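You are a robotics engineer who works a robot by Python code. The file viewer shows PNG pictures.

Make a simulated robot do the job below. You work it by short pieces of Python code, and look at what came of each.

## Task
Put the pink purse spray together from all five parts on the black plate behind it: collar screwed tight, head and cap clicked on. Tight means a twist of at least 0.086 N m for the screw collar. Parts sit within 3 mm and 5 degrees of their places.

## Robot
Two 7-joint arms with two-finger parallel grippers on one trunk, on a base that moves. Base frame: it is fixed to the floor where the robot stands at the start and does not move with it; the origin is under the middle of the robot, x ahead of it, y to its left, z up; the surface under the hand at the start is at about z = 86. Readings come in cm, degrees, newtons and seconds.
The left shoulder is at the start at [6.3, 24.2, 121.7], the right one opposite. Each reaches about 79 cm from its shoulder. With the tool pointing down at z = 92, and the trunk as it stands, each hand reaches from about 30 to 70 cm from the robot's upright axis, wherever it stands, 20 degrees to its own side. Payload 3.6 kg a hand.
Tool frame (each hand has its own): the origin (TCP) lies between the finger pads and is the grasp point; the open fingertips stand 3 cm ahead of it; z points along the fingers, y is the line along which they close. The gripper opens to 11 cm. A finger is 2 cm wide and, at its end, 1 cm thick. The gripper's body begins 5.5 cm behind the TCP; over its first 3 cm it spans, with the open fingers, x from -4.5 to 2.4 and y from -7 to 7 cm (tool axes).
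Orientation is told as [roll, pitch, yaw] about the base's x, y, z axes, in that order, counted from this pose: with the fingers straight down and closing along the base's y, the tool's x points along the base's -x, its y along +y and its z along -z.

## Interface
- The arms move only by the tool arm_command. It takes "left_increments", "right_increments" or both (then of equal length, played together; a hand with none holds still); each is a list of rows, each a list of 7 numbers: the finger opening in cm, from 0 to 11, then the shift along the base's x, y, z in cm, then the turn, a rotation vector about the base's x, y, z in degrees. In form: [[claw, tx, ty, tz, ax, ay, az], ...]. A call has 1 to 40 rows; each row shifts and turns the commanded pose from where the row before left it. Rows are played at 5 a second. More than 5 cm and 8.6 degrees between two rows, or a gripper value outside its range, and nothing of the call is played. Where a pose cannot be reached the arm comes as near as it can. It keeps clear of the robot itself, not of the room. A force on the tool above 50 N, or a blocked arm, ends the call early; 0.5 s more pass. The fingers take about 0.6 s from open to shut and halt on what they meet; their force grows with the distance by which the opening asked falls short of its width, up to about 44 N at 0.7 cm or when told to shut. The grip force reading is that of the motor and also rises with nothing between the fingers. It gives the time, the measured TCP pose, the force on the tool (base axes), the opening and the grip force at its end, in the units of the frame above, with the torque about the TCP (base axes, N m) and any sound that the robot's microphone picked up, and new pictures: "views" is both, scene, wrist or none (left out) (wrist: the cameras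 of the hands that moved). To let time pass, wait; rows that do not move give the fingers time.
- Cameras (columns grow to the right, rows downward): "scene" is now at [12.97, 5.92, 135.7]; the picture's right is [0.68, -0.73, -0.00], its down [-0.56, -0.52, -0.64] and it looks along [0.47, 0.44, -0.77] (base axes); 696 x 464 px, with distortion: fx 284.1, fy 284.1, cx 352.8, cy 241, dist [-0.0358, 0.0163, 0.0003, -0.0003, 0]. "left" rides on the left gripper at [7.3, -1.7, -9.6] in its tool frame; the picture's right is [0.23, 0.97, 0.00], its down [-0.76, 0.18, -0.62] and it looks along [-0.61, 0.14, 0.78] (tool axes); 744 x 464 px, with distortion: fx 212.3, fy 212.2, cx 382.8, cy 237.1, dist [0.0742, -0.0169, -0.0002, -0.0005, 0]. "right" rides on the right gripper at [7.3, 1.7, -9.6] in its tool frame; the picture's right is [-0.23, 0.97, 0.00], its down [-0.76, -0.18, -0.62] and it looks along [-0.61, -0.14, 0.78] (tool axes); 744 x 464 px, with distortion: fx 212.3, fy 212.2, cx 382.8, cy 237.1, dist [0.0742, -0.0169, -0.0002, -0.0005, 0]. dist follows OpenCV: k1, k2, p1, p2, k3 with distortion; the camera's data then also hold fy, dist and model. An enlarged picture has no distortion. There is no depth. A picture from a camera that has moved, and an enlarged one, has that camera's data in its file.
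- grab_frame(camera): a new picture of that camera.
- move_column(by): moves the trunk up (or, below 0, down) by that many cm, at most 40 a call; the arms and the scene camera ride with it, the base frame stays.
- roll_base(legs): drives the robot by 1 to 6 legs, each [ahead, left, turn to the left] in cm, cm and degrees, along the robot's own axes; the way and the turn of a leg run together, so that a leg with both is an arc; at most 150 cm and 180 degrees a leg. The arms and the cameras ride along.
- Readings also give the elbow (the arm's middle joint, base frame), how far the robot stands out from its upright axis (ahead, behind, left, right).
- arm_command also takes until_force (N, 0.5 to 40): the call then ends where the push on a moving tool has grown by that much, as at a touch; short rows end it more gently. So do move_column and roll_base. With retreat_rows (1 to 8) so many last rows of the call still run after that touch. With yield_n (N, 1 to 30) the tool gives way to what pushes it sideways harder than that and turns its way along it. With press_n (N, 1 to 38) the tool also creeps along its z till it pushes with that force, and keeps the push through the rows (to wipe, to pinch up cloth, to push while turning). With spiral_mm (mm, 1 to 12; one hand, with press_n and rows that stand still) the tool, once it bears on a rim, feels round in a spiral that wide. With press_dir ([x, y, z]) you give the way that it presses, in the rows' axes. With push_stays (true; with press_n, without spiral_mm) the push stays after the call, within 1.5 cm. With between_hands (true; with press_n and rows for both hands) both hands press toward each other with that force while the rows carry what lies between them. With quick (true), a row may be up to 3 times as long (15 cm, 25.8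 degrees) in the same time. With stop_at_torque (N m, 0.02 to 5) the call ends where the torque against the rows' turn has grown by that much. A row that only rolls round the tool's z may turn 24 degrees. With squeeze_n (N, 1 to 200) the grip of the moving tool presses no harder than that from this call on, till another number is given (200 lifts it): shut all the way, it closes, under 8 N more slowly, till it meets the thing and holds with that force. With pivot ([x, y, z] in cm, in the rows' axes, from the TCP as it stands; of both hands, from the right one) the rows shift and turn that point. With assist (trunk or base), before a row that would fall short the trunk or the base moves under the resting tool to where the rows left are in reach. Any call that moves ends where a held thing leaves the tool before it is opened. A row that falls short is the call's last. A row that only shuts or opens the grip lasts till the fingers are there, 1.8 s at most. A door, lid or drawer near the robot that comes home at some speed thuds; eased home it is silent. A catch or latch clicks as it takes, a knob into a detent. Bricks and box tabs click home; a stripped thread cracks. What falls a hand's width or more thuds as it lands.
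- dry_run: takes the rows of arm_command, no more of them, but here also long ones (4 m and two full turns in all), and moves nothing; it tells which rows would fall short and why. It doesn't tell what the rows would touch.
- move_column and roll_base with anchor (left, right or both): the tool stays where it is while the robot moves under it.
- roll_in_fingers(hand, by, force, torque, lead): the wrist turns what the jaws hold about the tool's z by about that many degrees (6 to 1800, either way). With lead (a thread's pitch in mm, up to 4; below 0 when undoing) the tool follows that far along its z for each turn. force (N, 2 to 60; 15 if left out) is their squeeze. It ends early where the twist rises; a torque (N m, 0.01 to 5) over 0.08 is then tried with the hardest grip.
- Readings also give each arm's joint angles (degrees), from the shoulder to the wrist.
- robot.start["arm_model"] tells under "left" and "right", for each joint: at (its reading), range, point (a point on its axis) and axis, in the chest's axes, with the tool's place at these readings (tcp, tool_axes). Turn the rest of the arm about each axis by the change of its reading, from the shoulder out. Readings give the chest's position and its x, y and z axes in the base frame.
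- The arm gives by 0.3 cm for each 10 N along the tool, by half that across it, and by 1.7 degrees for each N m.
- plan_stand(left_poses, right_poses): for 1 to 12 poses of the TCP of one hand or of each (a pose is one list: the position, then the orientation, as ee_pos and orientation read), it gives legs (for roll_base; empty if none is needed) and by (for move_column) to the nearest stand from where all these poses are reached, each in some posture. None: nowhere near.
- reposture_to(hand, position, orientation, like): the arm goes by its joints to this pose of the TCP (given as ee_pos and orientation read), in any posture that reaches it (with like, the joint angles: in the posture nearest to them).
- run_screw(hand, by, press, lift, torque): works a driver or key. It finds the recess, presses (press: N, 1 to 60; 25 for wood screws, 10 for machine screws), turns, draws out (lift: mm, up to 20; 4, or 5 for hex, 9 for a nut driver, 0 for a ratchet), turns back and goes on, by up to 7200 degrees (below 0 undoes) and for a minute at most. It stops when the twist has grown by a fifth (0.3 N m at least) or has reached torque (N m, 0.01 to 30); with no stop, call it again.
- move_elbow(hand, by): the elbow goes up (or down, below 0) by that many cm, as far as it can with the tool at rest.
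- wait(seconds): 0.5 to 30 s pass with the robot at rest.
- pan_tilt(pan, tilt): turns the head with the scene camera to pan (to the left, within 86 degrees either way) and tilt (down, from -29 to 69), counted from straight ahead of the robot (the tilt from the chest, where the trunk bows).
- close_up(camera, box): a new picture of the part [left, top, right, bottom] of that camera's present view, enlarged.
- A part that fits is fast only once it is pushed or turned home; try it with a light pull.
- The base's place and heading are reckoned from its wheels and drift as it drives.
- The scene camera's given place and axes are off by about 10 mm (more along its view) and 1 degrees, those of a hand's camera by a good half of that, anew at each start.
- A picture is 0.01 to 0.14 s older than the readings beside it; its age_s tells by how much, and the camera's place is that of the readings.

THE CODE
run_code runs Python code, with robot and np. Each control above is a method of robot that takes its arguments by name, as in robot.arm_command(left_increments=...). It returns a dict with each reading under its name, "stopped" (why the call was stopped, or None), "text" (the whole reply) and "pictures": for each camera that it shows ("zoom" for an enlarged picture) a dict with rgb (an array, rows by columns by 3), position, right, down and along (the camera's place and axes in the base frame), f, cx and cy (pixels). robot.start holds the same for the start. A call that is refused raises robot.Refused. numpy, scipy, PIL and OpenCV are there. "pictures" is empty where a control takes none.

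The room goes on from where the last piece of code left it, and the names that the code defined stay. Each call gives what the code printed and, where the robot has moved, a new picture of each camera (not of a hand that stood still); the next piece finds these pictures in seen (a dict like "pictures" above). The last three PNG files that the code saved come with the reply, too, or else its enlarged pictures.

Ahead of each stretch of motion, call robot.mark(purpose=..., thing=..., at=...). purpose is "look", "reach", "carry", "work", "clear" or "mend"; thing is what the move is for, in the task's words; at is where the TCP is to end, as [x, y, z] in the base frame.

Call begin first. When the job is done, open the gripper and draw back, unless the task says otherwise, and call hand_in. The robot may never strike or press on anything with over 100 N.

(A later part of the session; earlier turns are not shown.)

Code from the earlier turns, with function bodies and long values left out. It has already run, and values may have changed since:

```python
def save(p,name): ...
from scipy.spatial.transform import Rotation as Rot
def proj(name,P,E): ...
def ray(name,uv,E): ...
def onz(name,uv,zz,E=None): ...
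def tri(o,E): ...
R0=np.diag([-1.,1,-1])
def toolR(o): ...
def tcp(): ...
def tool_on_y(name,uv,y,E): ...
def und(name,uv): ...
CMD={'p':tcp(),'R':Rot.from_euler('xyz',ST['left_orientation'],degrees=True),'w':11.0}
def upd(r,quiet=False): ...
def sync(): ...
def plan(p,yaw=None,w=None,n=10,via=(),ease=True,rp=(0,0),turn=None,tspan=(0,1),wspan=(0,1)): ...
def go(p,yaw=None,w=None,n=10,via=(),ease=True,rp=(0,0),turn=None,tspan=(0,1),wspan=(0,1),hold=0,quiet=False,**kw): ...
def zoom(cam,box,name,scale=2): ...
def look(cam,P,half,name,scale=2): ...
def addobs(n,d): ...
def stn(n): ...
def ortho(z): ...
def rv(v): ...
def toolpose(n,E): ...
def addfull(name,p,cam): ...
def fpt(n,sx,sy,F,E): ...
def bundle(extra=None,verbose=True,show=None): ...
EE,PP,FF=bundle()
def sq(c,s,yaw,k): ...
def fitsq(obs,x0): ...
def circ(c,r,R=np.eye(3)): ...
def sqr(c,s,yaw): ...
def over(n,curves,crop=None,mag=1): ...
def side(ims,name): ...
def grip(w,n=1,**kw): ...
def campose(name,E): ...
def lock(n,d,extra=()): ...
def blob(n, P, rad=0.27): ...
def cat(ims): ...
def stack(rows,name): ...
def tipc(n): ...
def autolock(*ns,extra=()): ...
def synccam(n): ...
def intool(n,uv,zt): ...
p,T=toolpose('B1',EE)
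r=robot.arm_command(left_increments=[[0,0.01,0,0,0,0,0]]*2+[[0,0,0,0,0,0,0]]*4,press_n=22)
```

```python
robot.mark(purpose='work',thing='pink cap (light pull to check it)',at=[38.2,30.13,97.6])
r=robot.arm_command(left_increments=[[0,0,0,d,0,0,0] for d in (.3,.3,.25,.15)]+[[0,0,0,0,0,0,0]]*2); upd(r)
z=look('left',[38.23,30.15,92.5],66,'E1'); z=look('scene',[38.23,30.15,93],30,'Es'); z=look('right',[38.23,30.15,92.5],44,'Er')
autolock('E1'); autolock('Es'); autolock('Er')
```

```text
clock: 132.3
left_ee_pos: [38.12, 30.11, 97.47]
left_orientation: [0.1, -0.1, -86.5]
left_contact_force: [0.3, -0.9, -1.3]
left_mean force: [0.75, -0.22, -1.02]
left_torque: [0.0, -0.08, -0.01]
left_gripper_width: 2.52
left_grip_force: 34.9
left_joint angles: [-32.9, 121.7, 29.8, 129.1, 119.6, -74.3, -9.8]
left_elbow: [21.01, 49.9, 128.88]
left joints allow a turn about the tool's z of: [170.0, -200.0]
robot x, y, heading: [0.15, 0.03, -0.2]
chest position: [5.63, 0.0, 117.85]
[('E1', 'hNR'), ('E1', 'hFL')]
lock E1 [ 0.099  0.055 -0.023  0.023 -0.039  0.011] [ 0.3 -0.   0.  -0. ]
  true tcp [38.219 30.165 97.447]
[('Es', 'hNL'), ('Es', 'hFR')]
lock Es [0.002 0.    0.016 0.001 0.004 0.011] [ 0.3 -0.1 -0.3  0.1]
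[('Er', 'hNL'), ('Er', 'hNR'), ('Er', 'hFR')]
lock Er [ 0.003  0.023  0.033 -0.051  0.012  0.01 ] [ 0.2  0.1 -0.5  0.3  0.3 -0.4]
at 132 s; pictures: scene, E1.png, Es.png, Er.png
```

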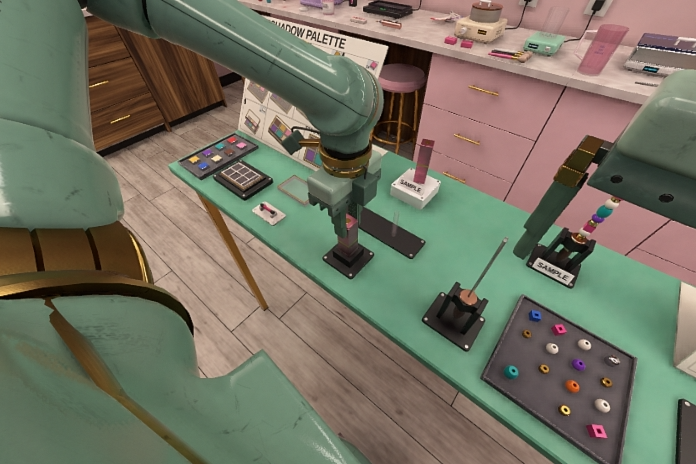

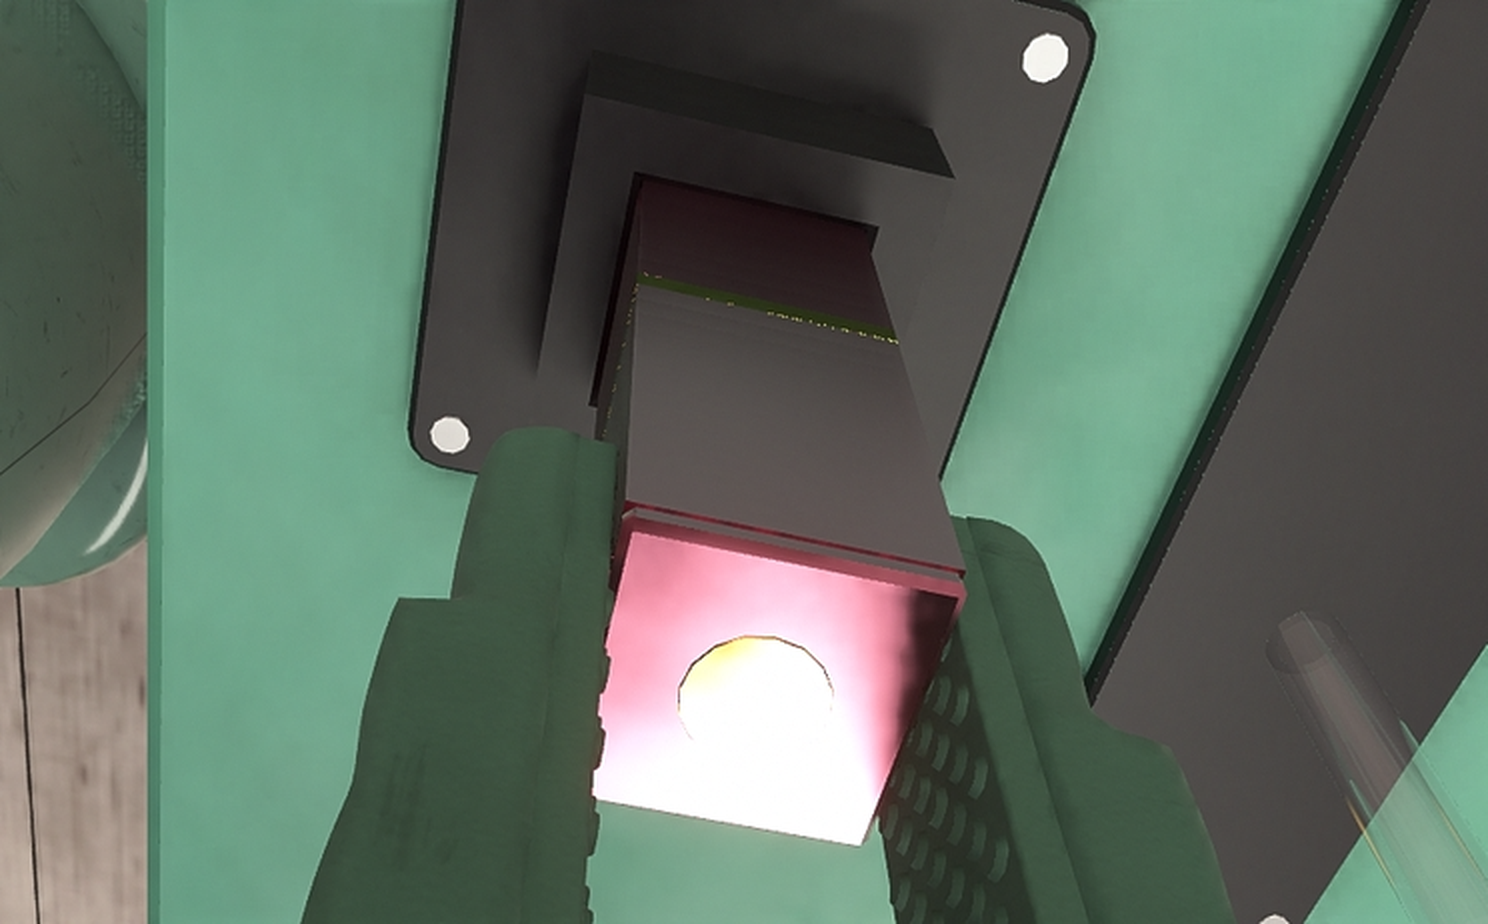

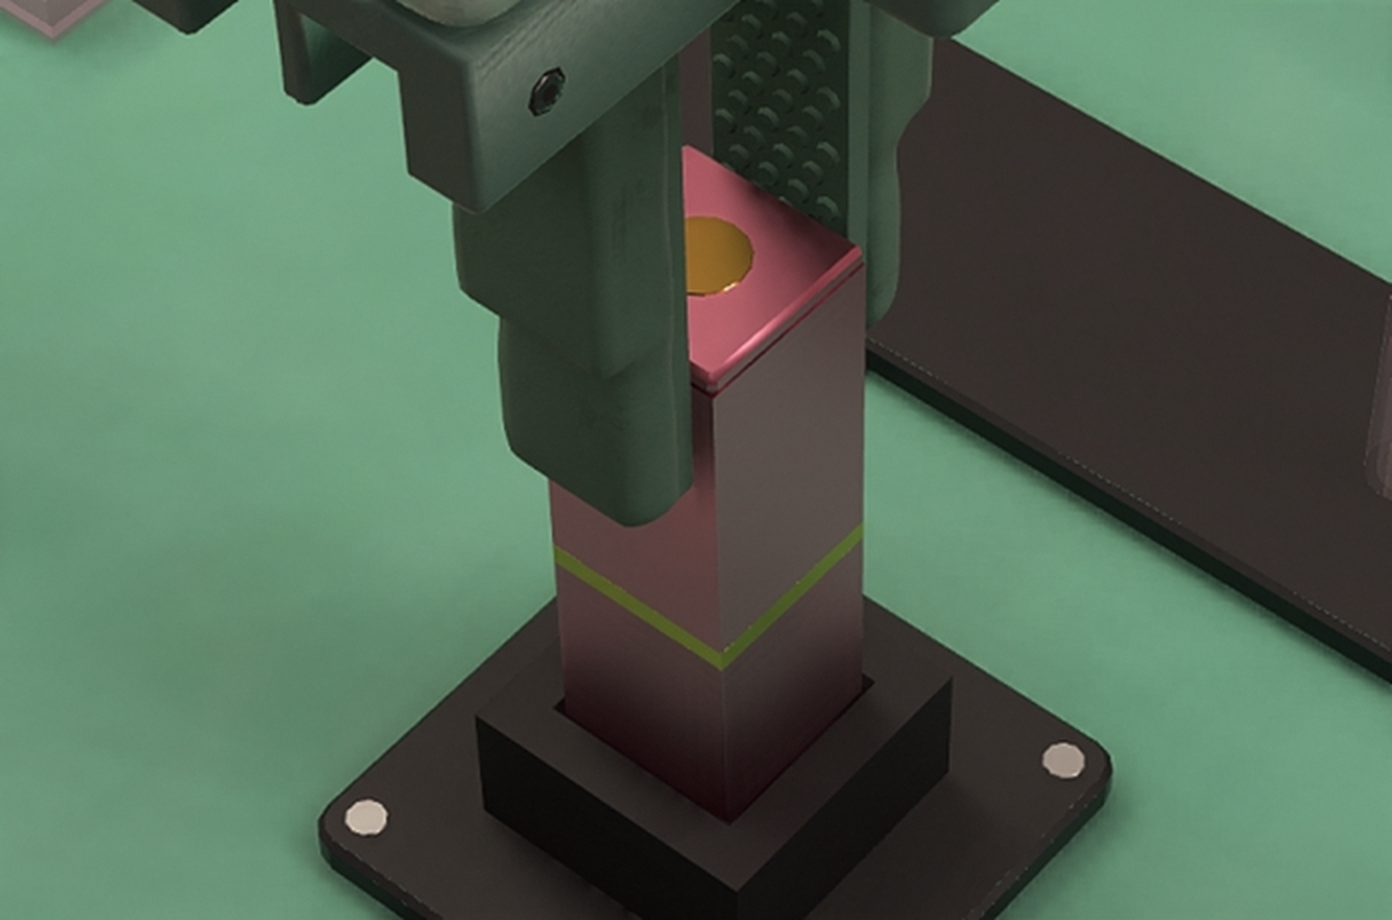

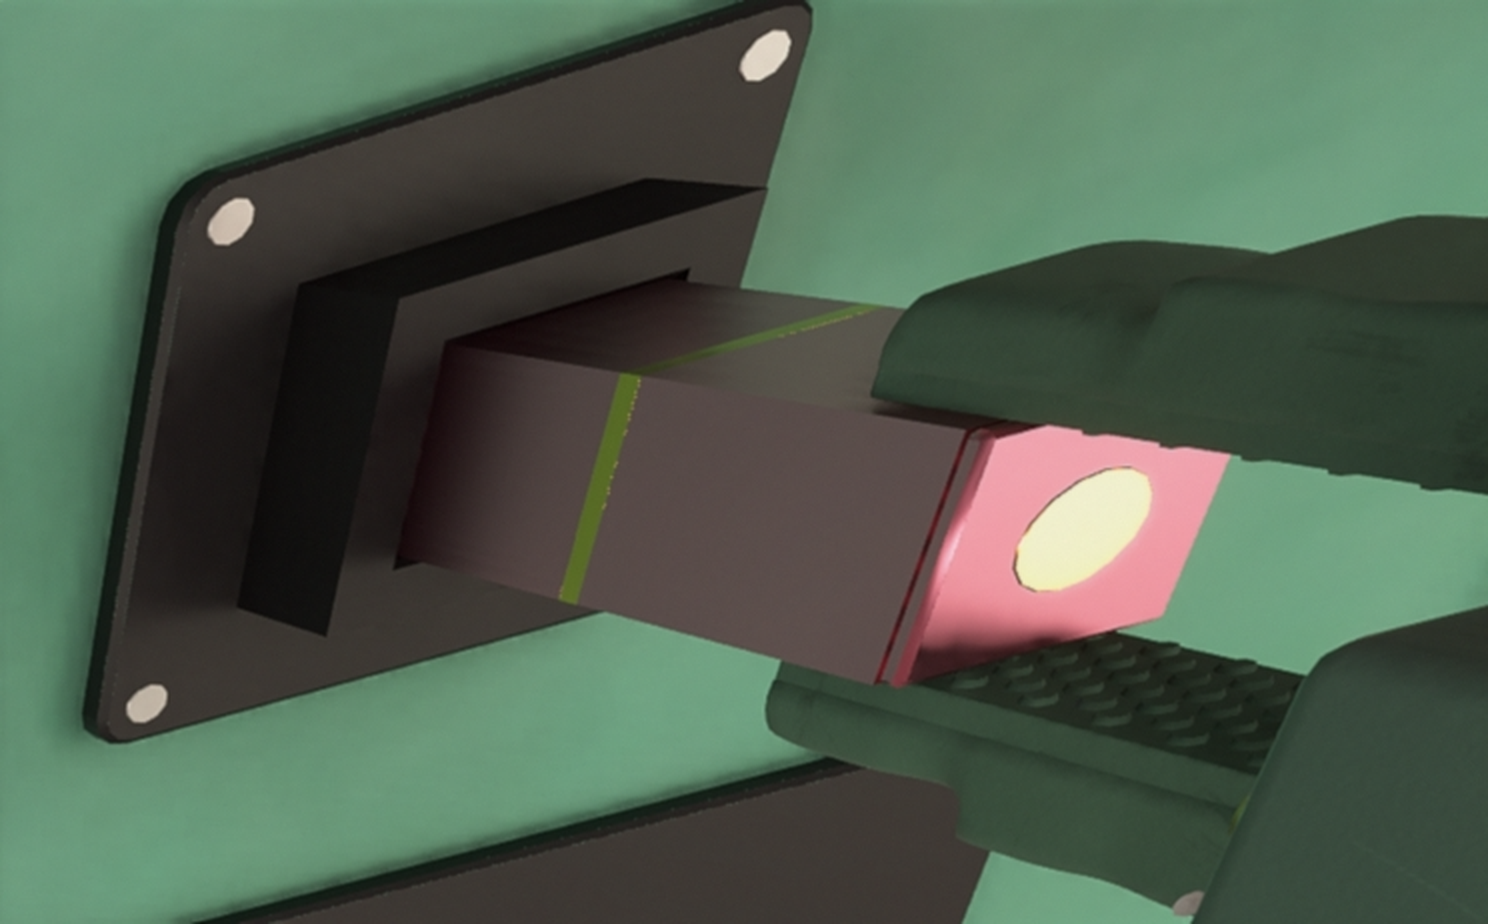

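```python
synccam('E1')
robot.mark(purpose='work',thing='purse spray back down in its holder',at=[38.22,30.16,97.3])
r=go(CMD['p']+np.array([0,0,-.17]),n=2,quiet=True)
robot.mark(purpose='clear',thing='finished purse spray',at=[36,35,110])
r=robot.arm_command(left_increments=[[4.6,0,0,0,0,0,0]]); upd(r,True); CMD['w']=4.6
args=dict(p=[36,35,110],w=7,n=10,via=[[38.2,30.2,101.5]],wspan=(0,.5))
rows,*_=plan(**args); t=robot.dry_run(left_increments=rows)['text']; print(t)
r=go(**args)
z=look('scene',[45,30.15,91],50,'Gs'); z=look('right',[38.23,30.15,92.5],44,'Gr'); z=look('left',[38.23,30.15,92],60,'G1')
```

```text
every row is in reach
clock: 135.8
left_ee_pos: [36.0, 34.85, 110.01]
left_orientation: [0.2, -0.1, -86.5]
left_contact_force: [-0.1, 1.1, -0.8]
left_torque: [0.03, -0.02, -0.01]
left_gripper_width: 7.0
left_grip_force: 0.0
left_joint angles: [-2.0, 113.5, 22.7, 126.3, 146.5, -101.9, -12.7]
left_elbow: [12.8, 52.26, 130.3]
left joints allow a turn about the tool's z of: [180.0, -220.0]
robot x, y, heading: [0.15, 0.03, -0.2]
chest position: [5.57, -0.01, 118.02]
at 136 s; pictures: scene, left, Gs.png, Gr.png, G1.png
```

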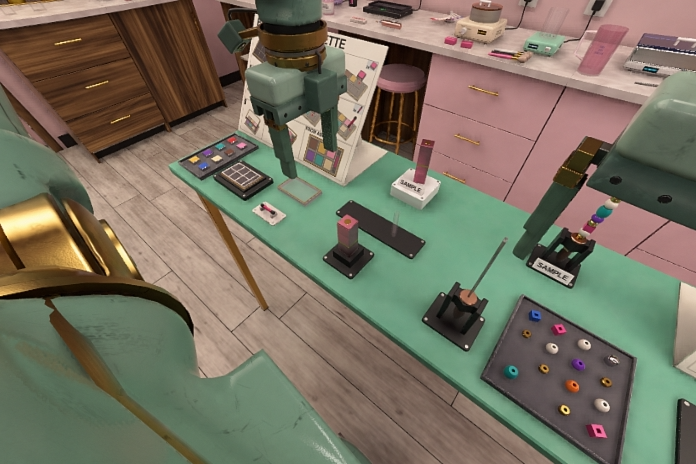

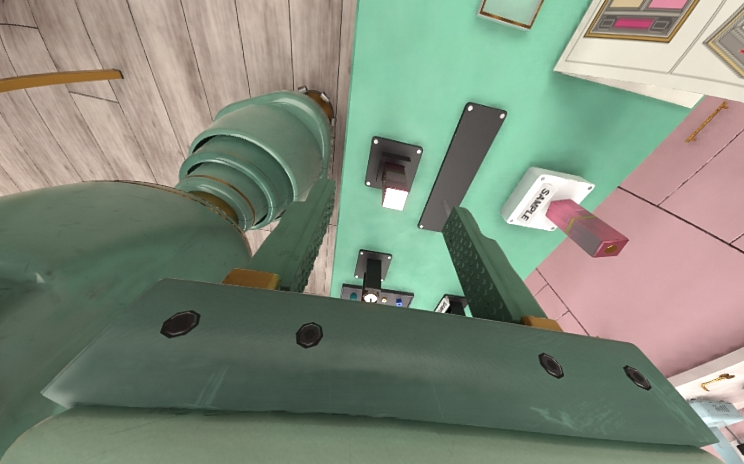

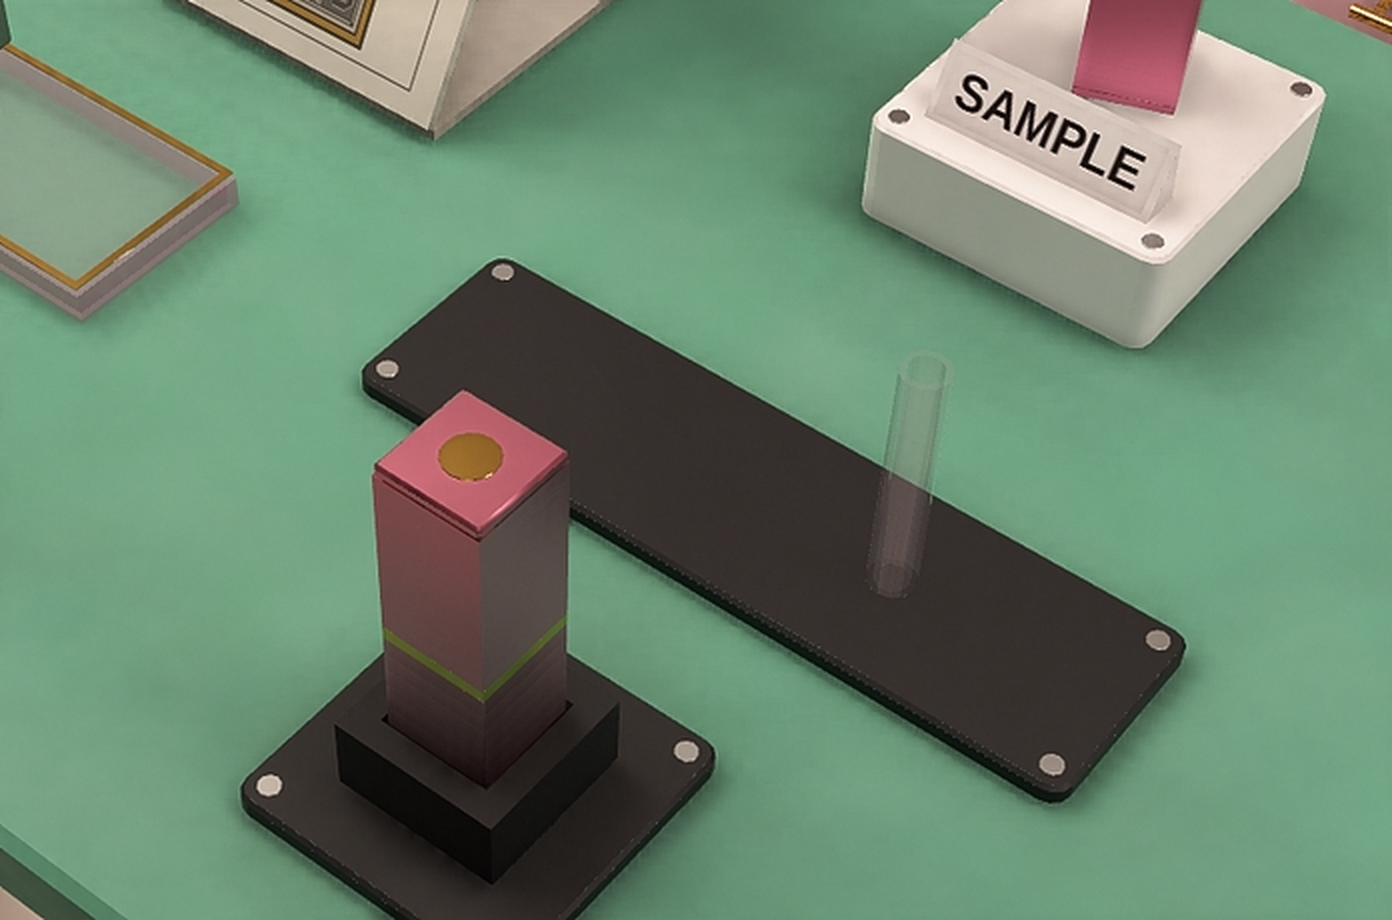

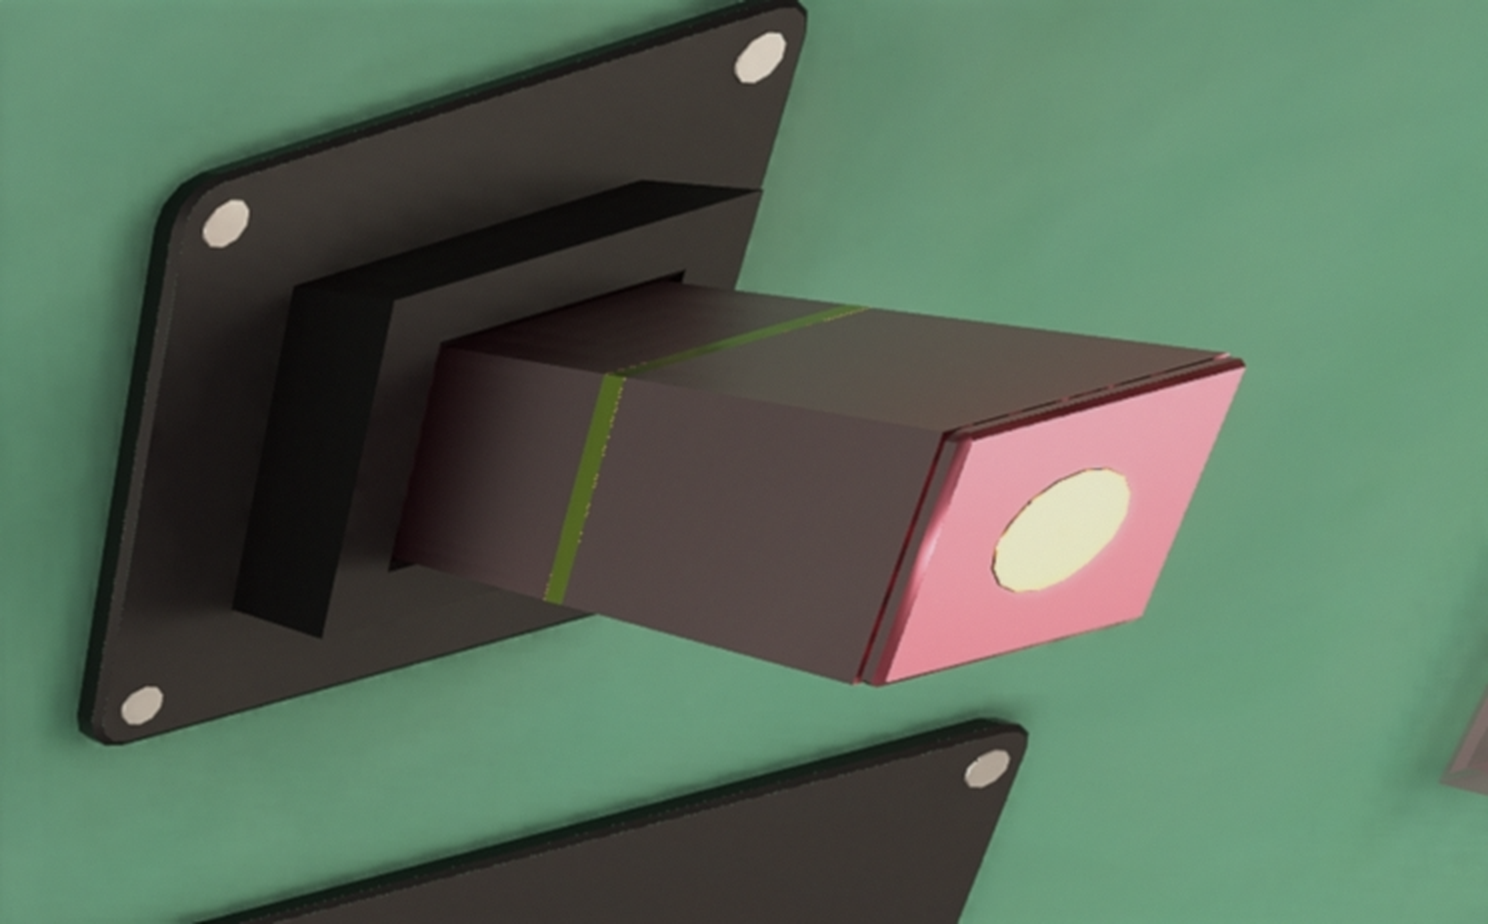

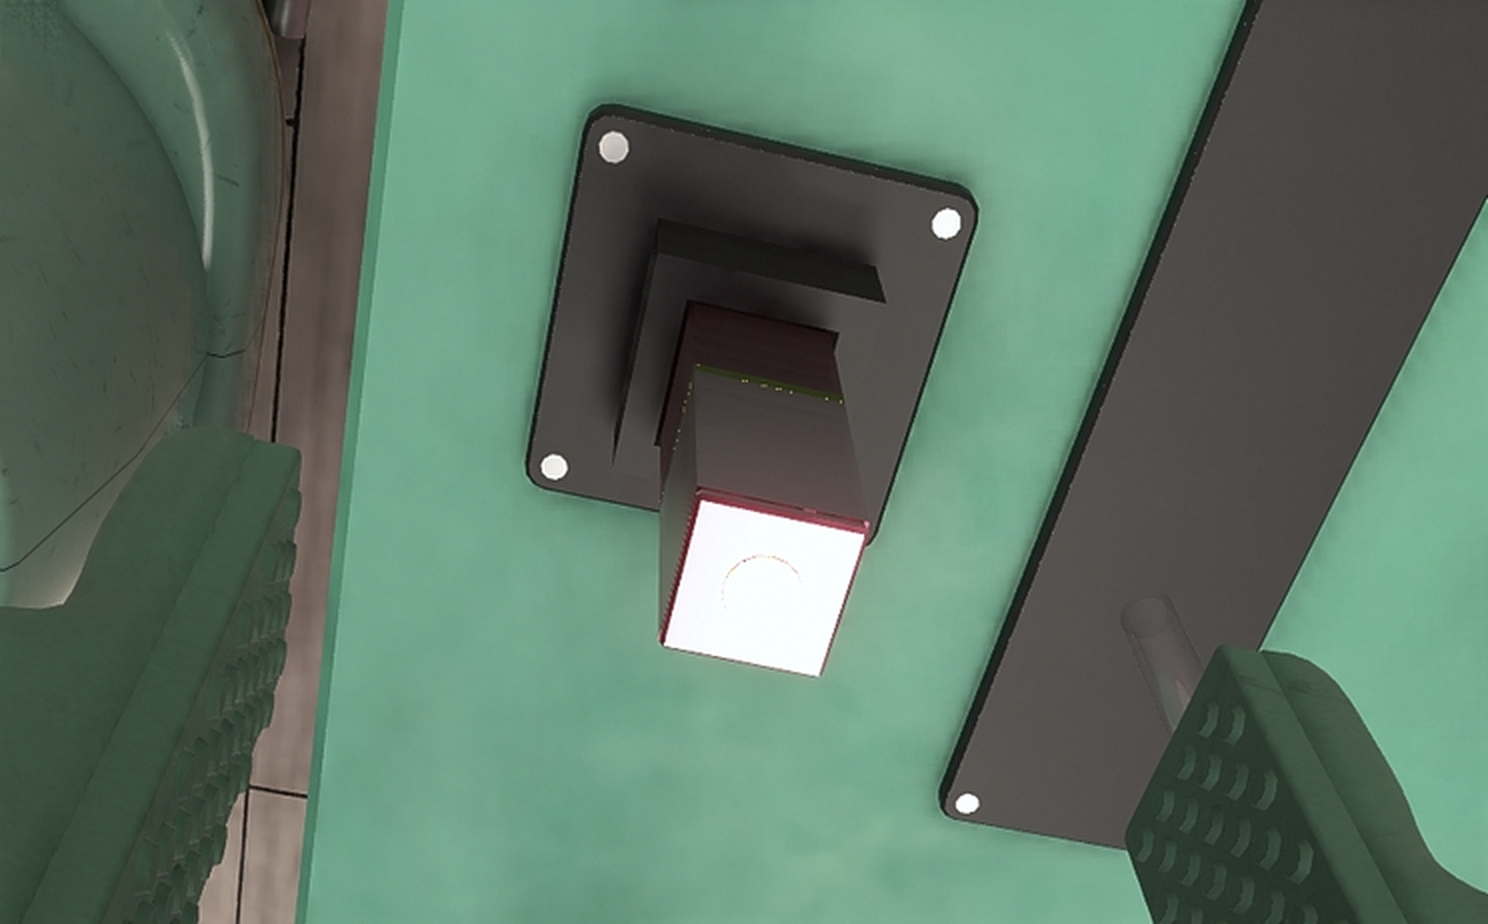

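Request:
hand_in()

```text
Handed in.
```

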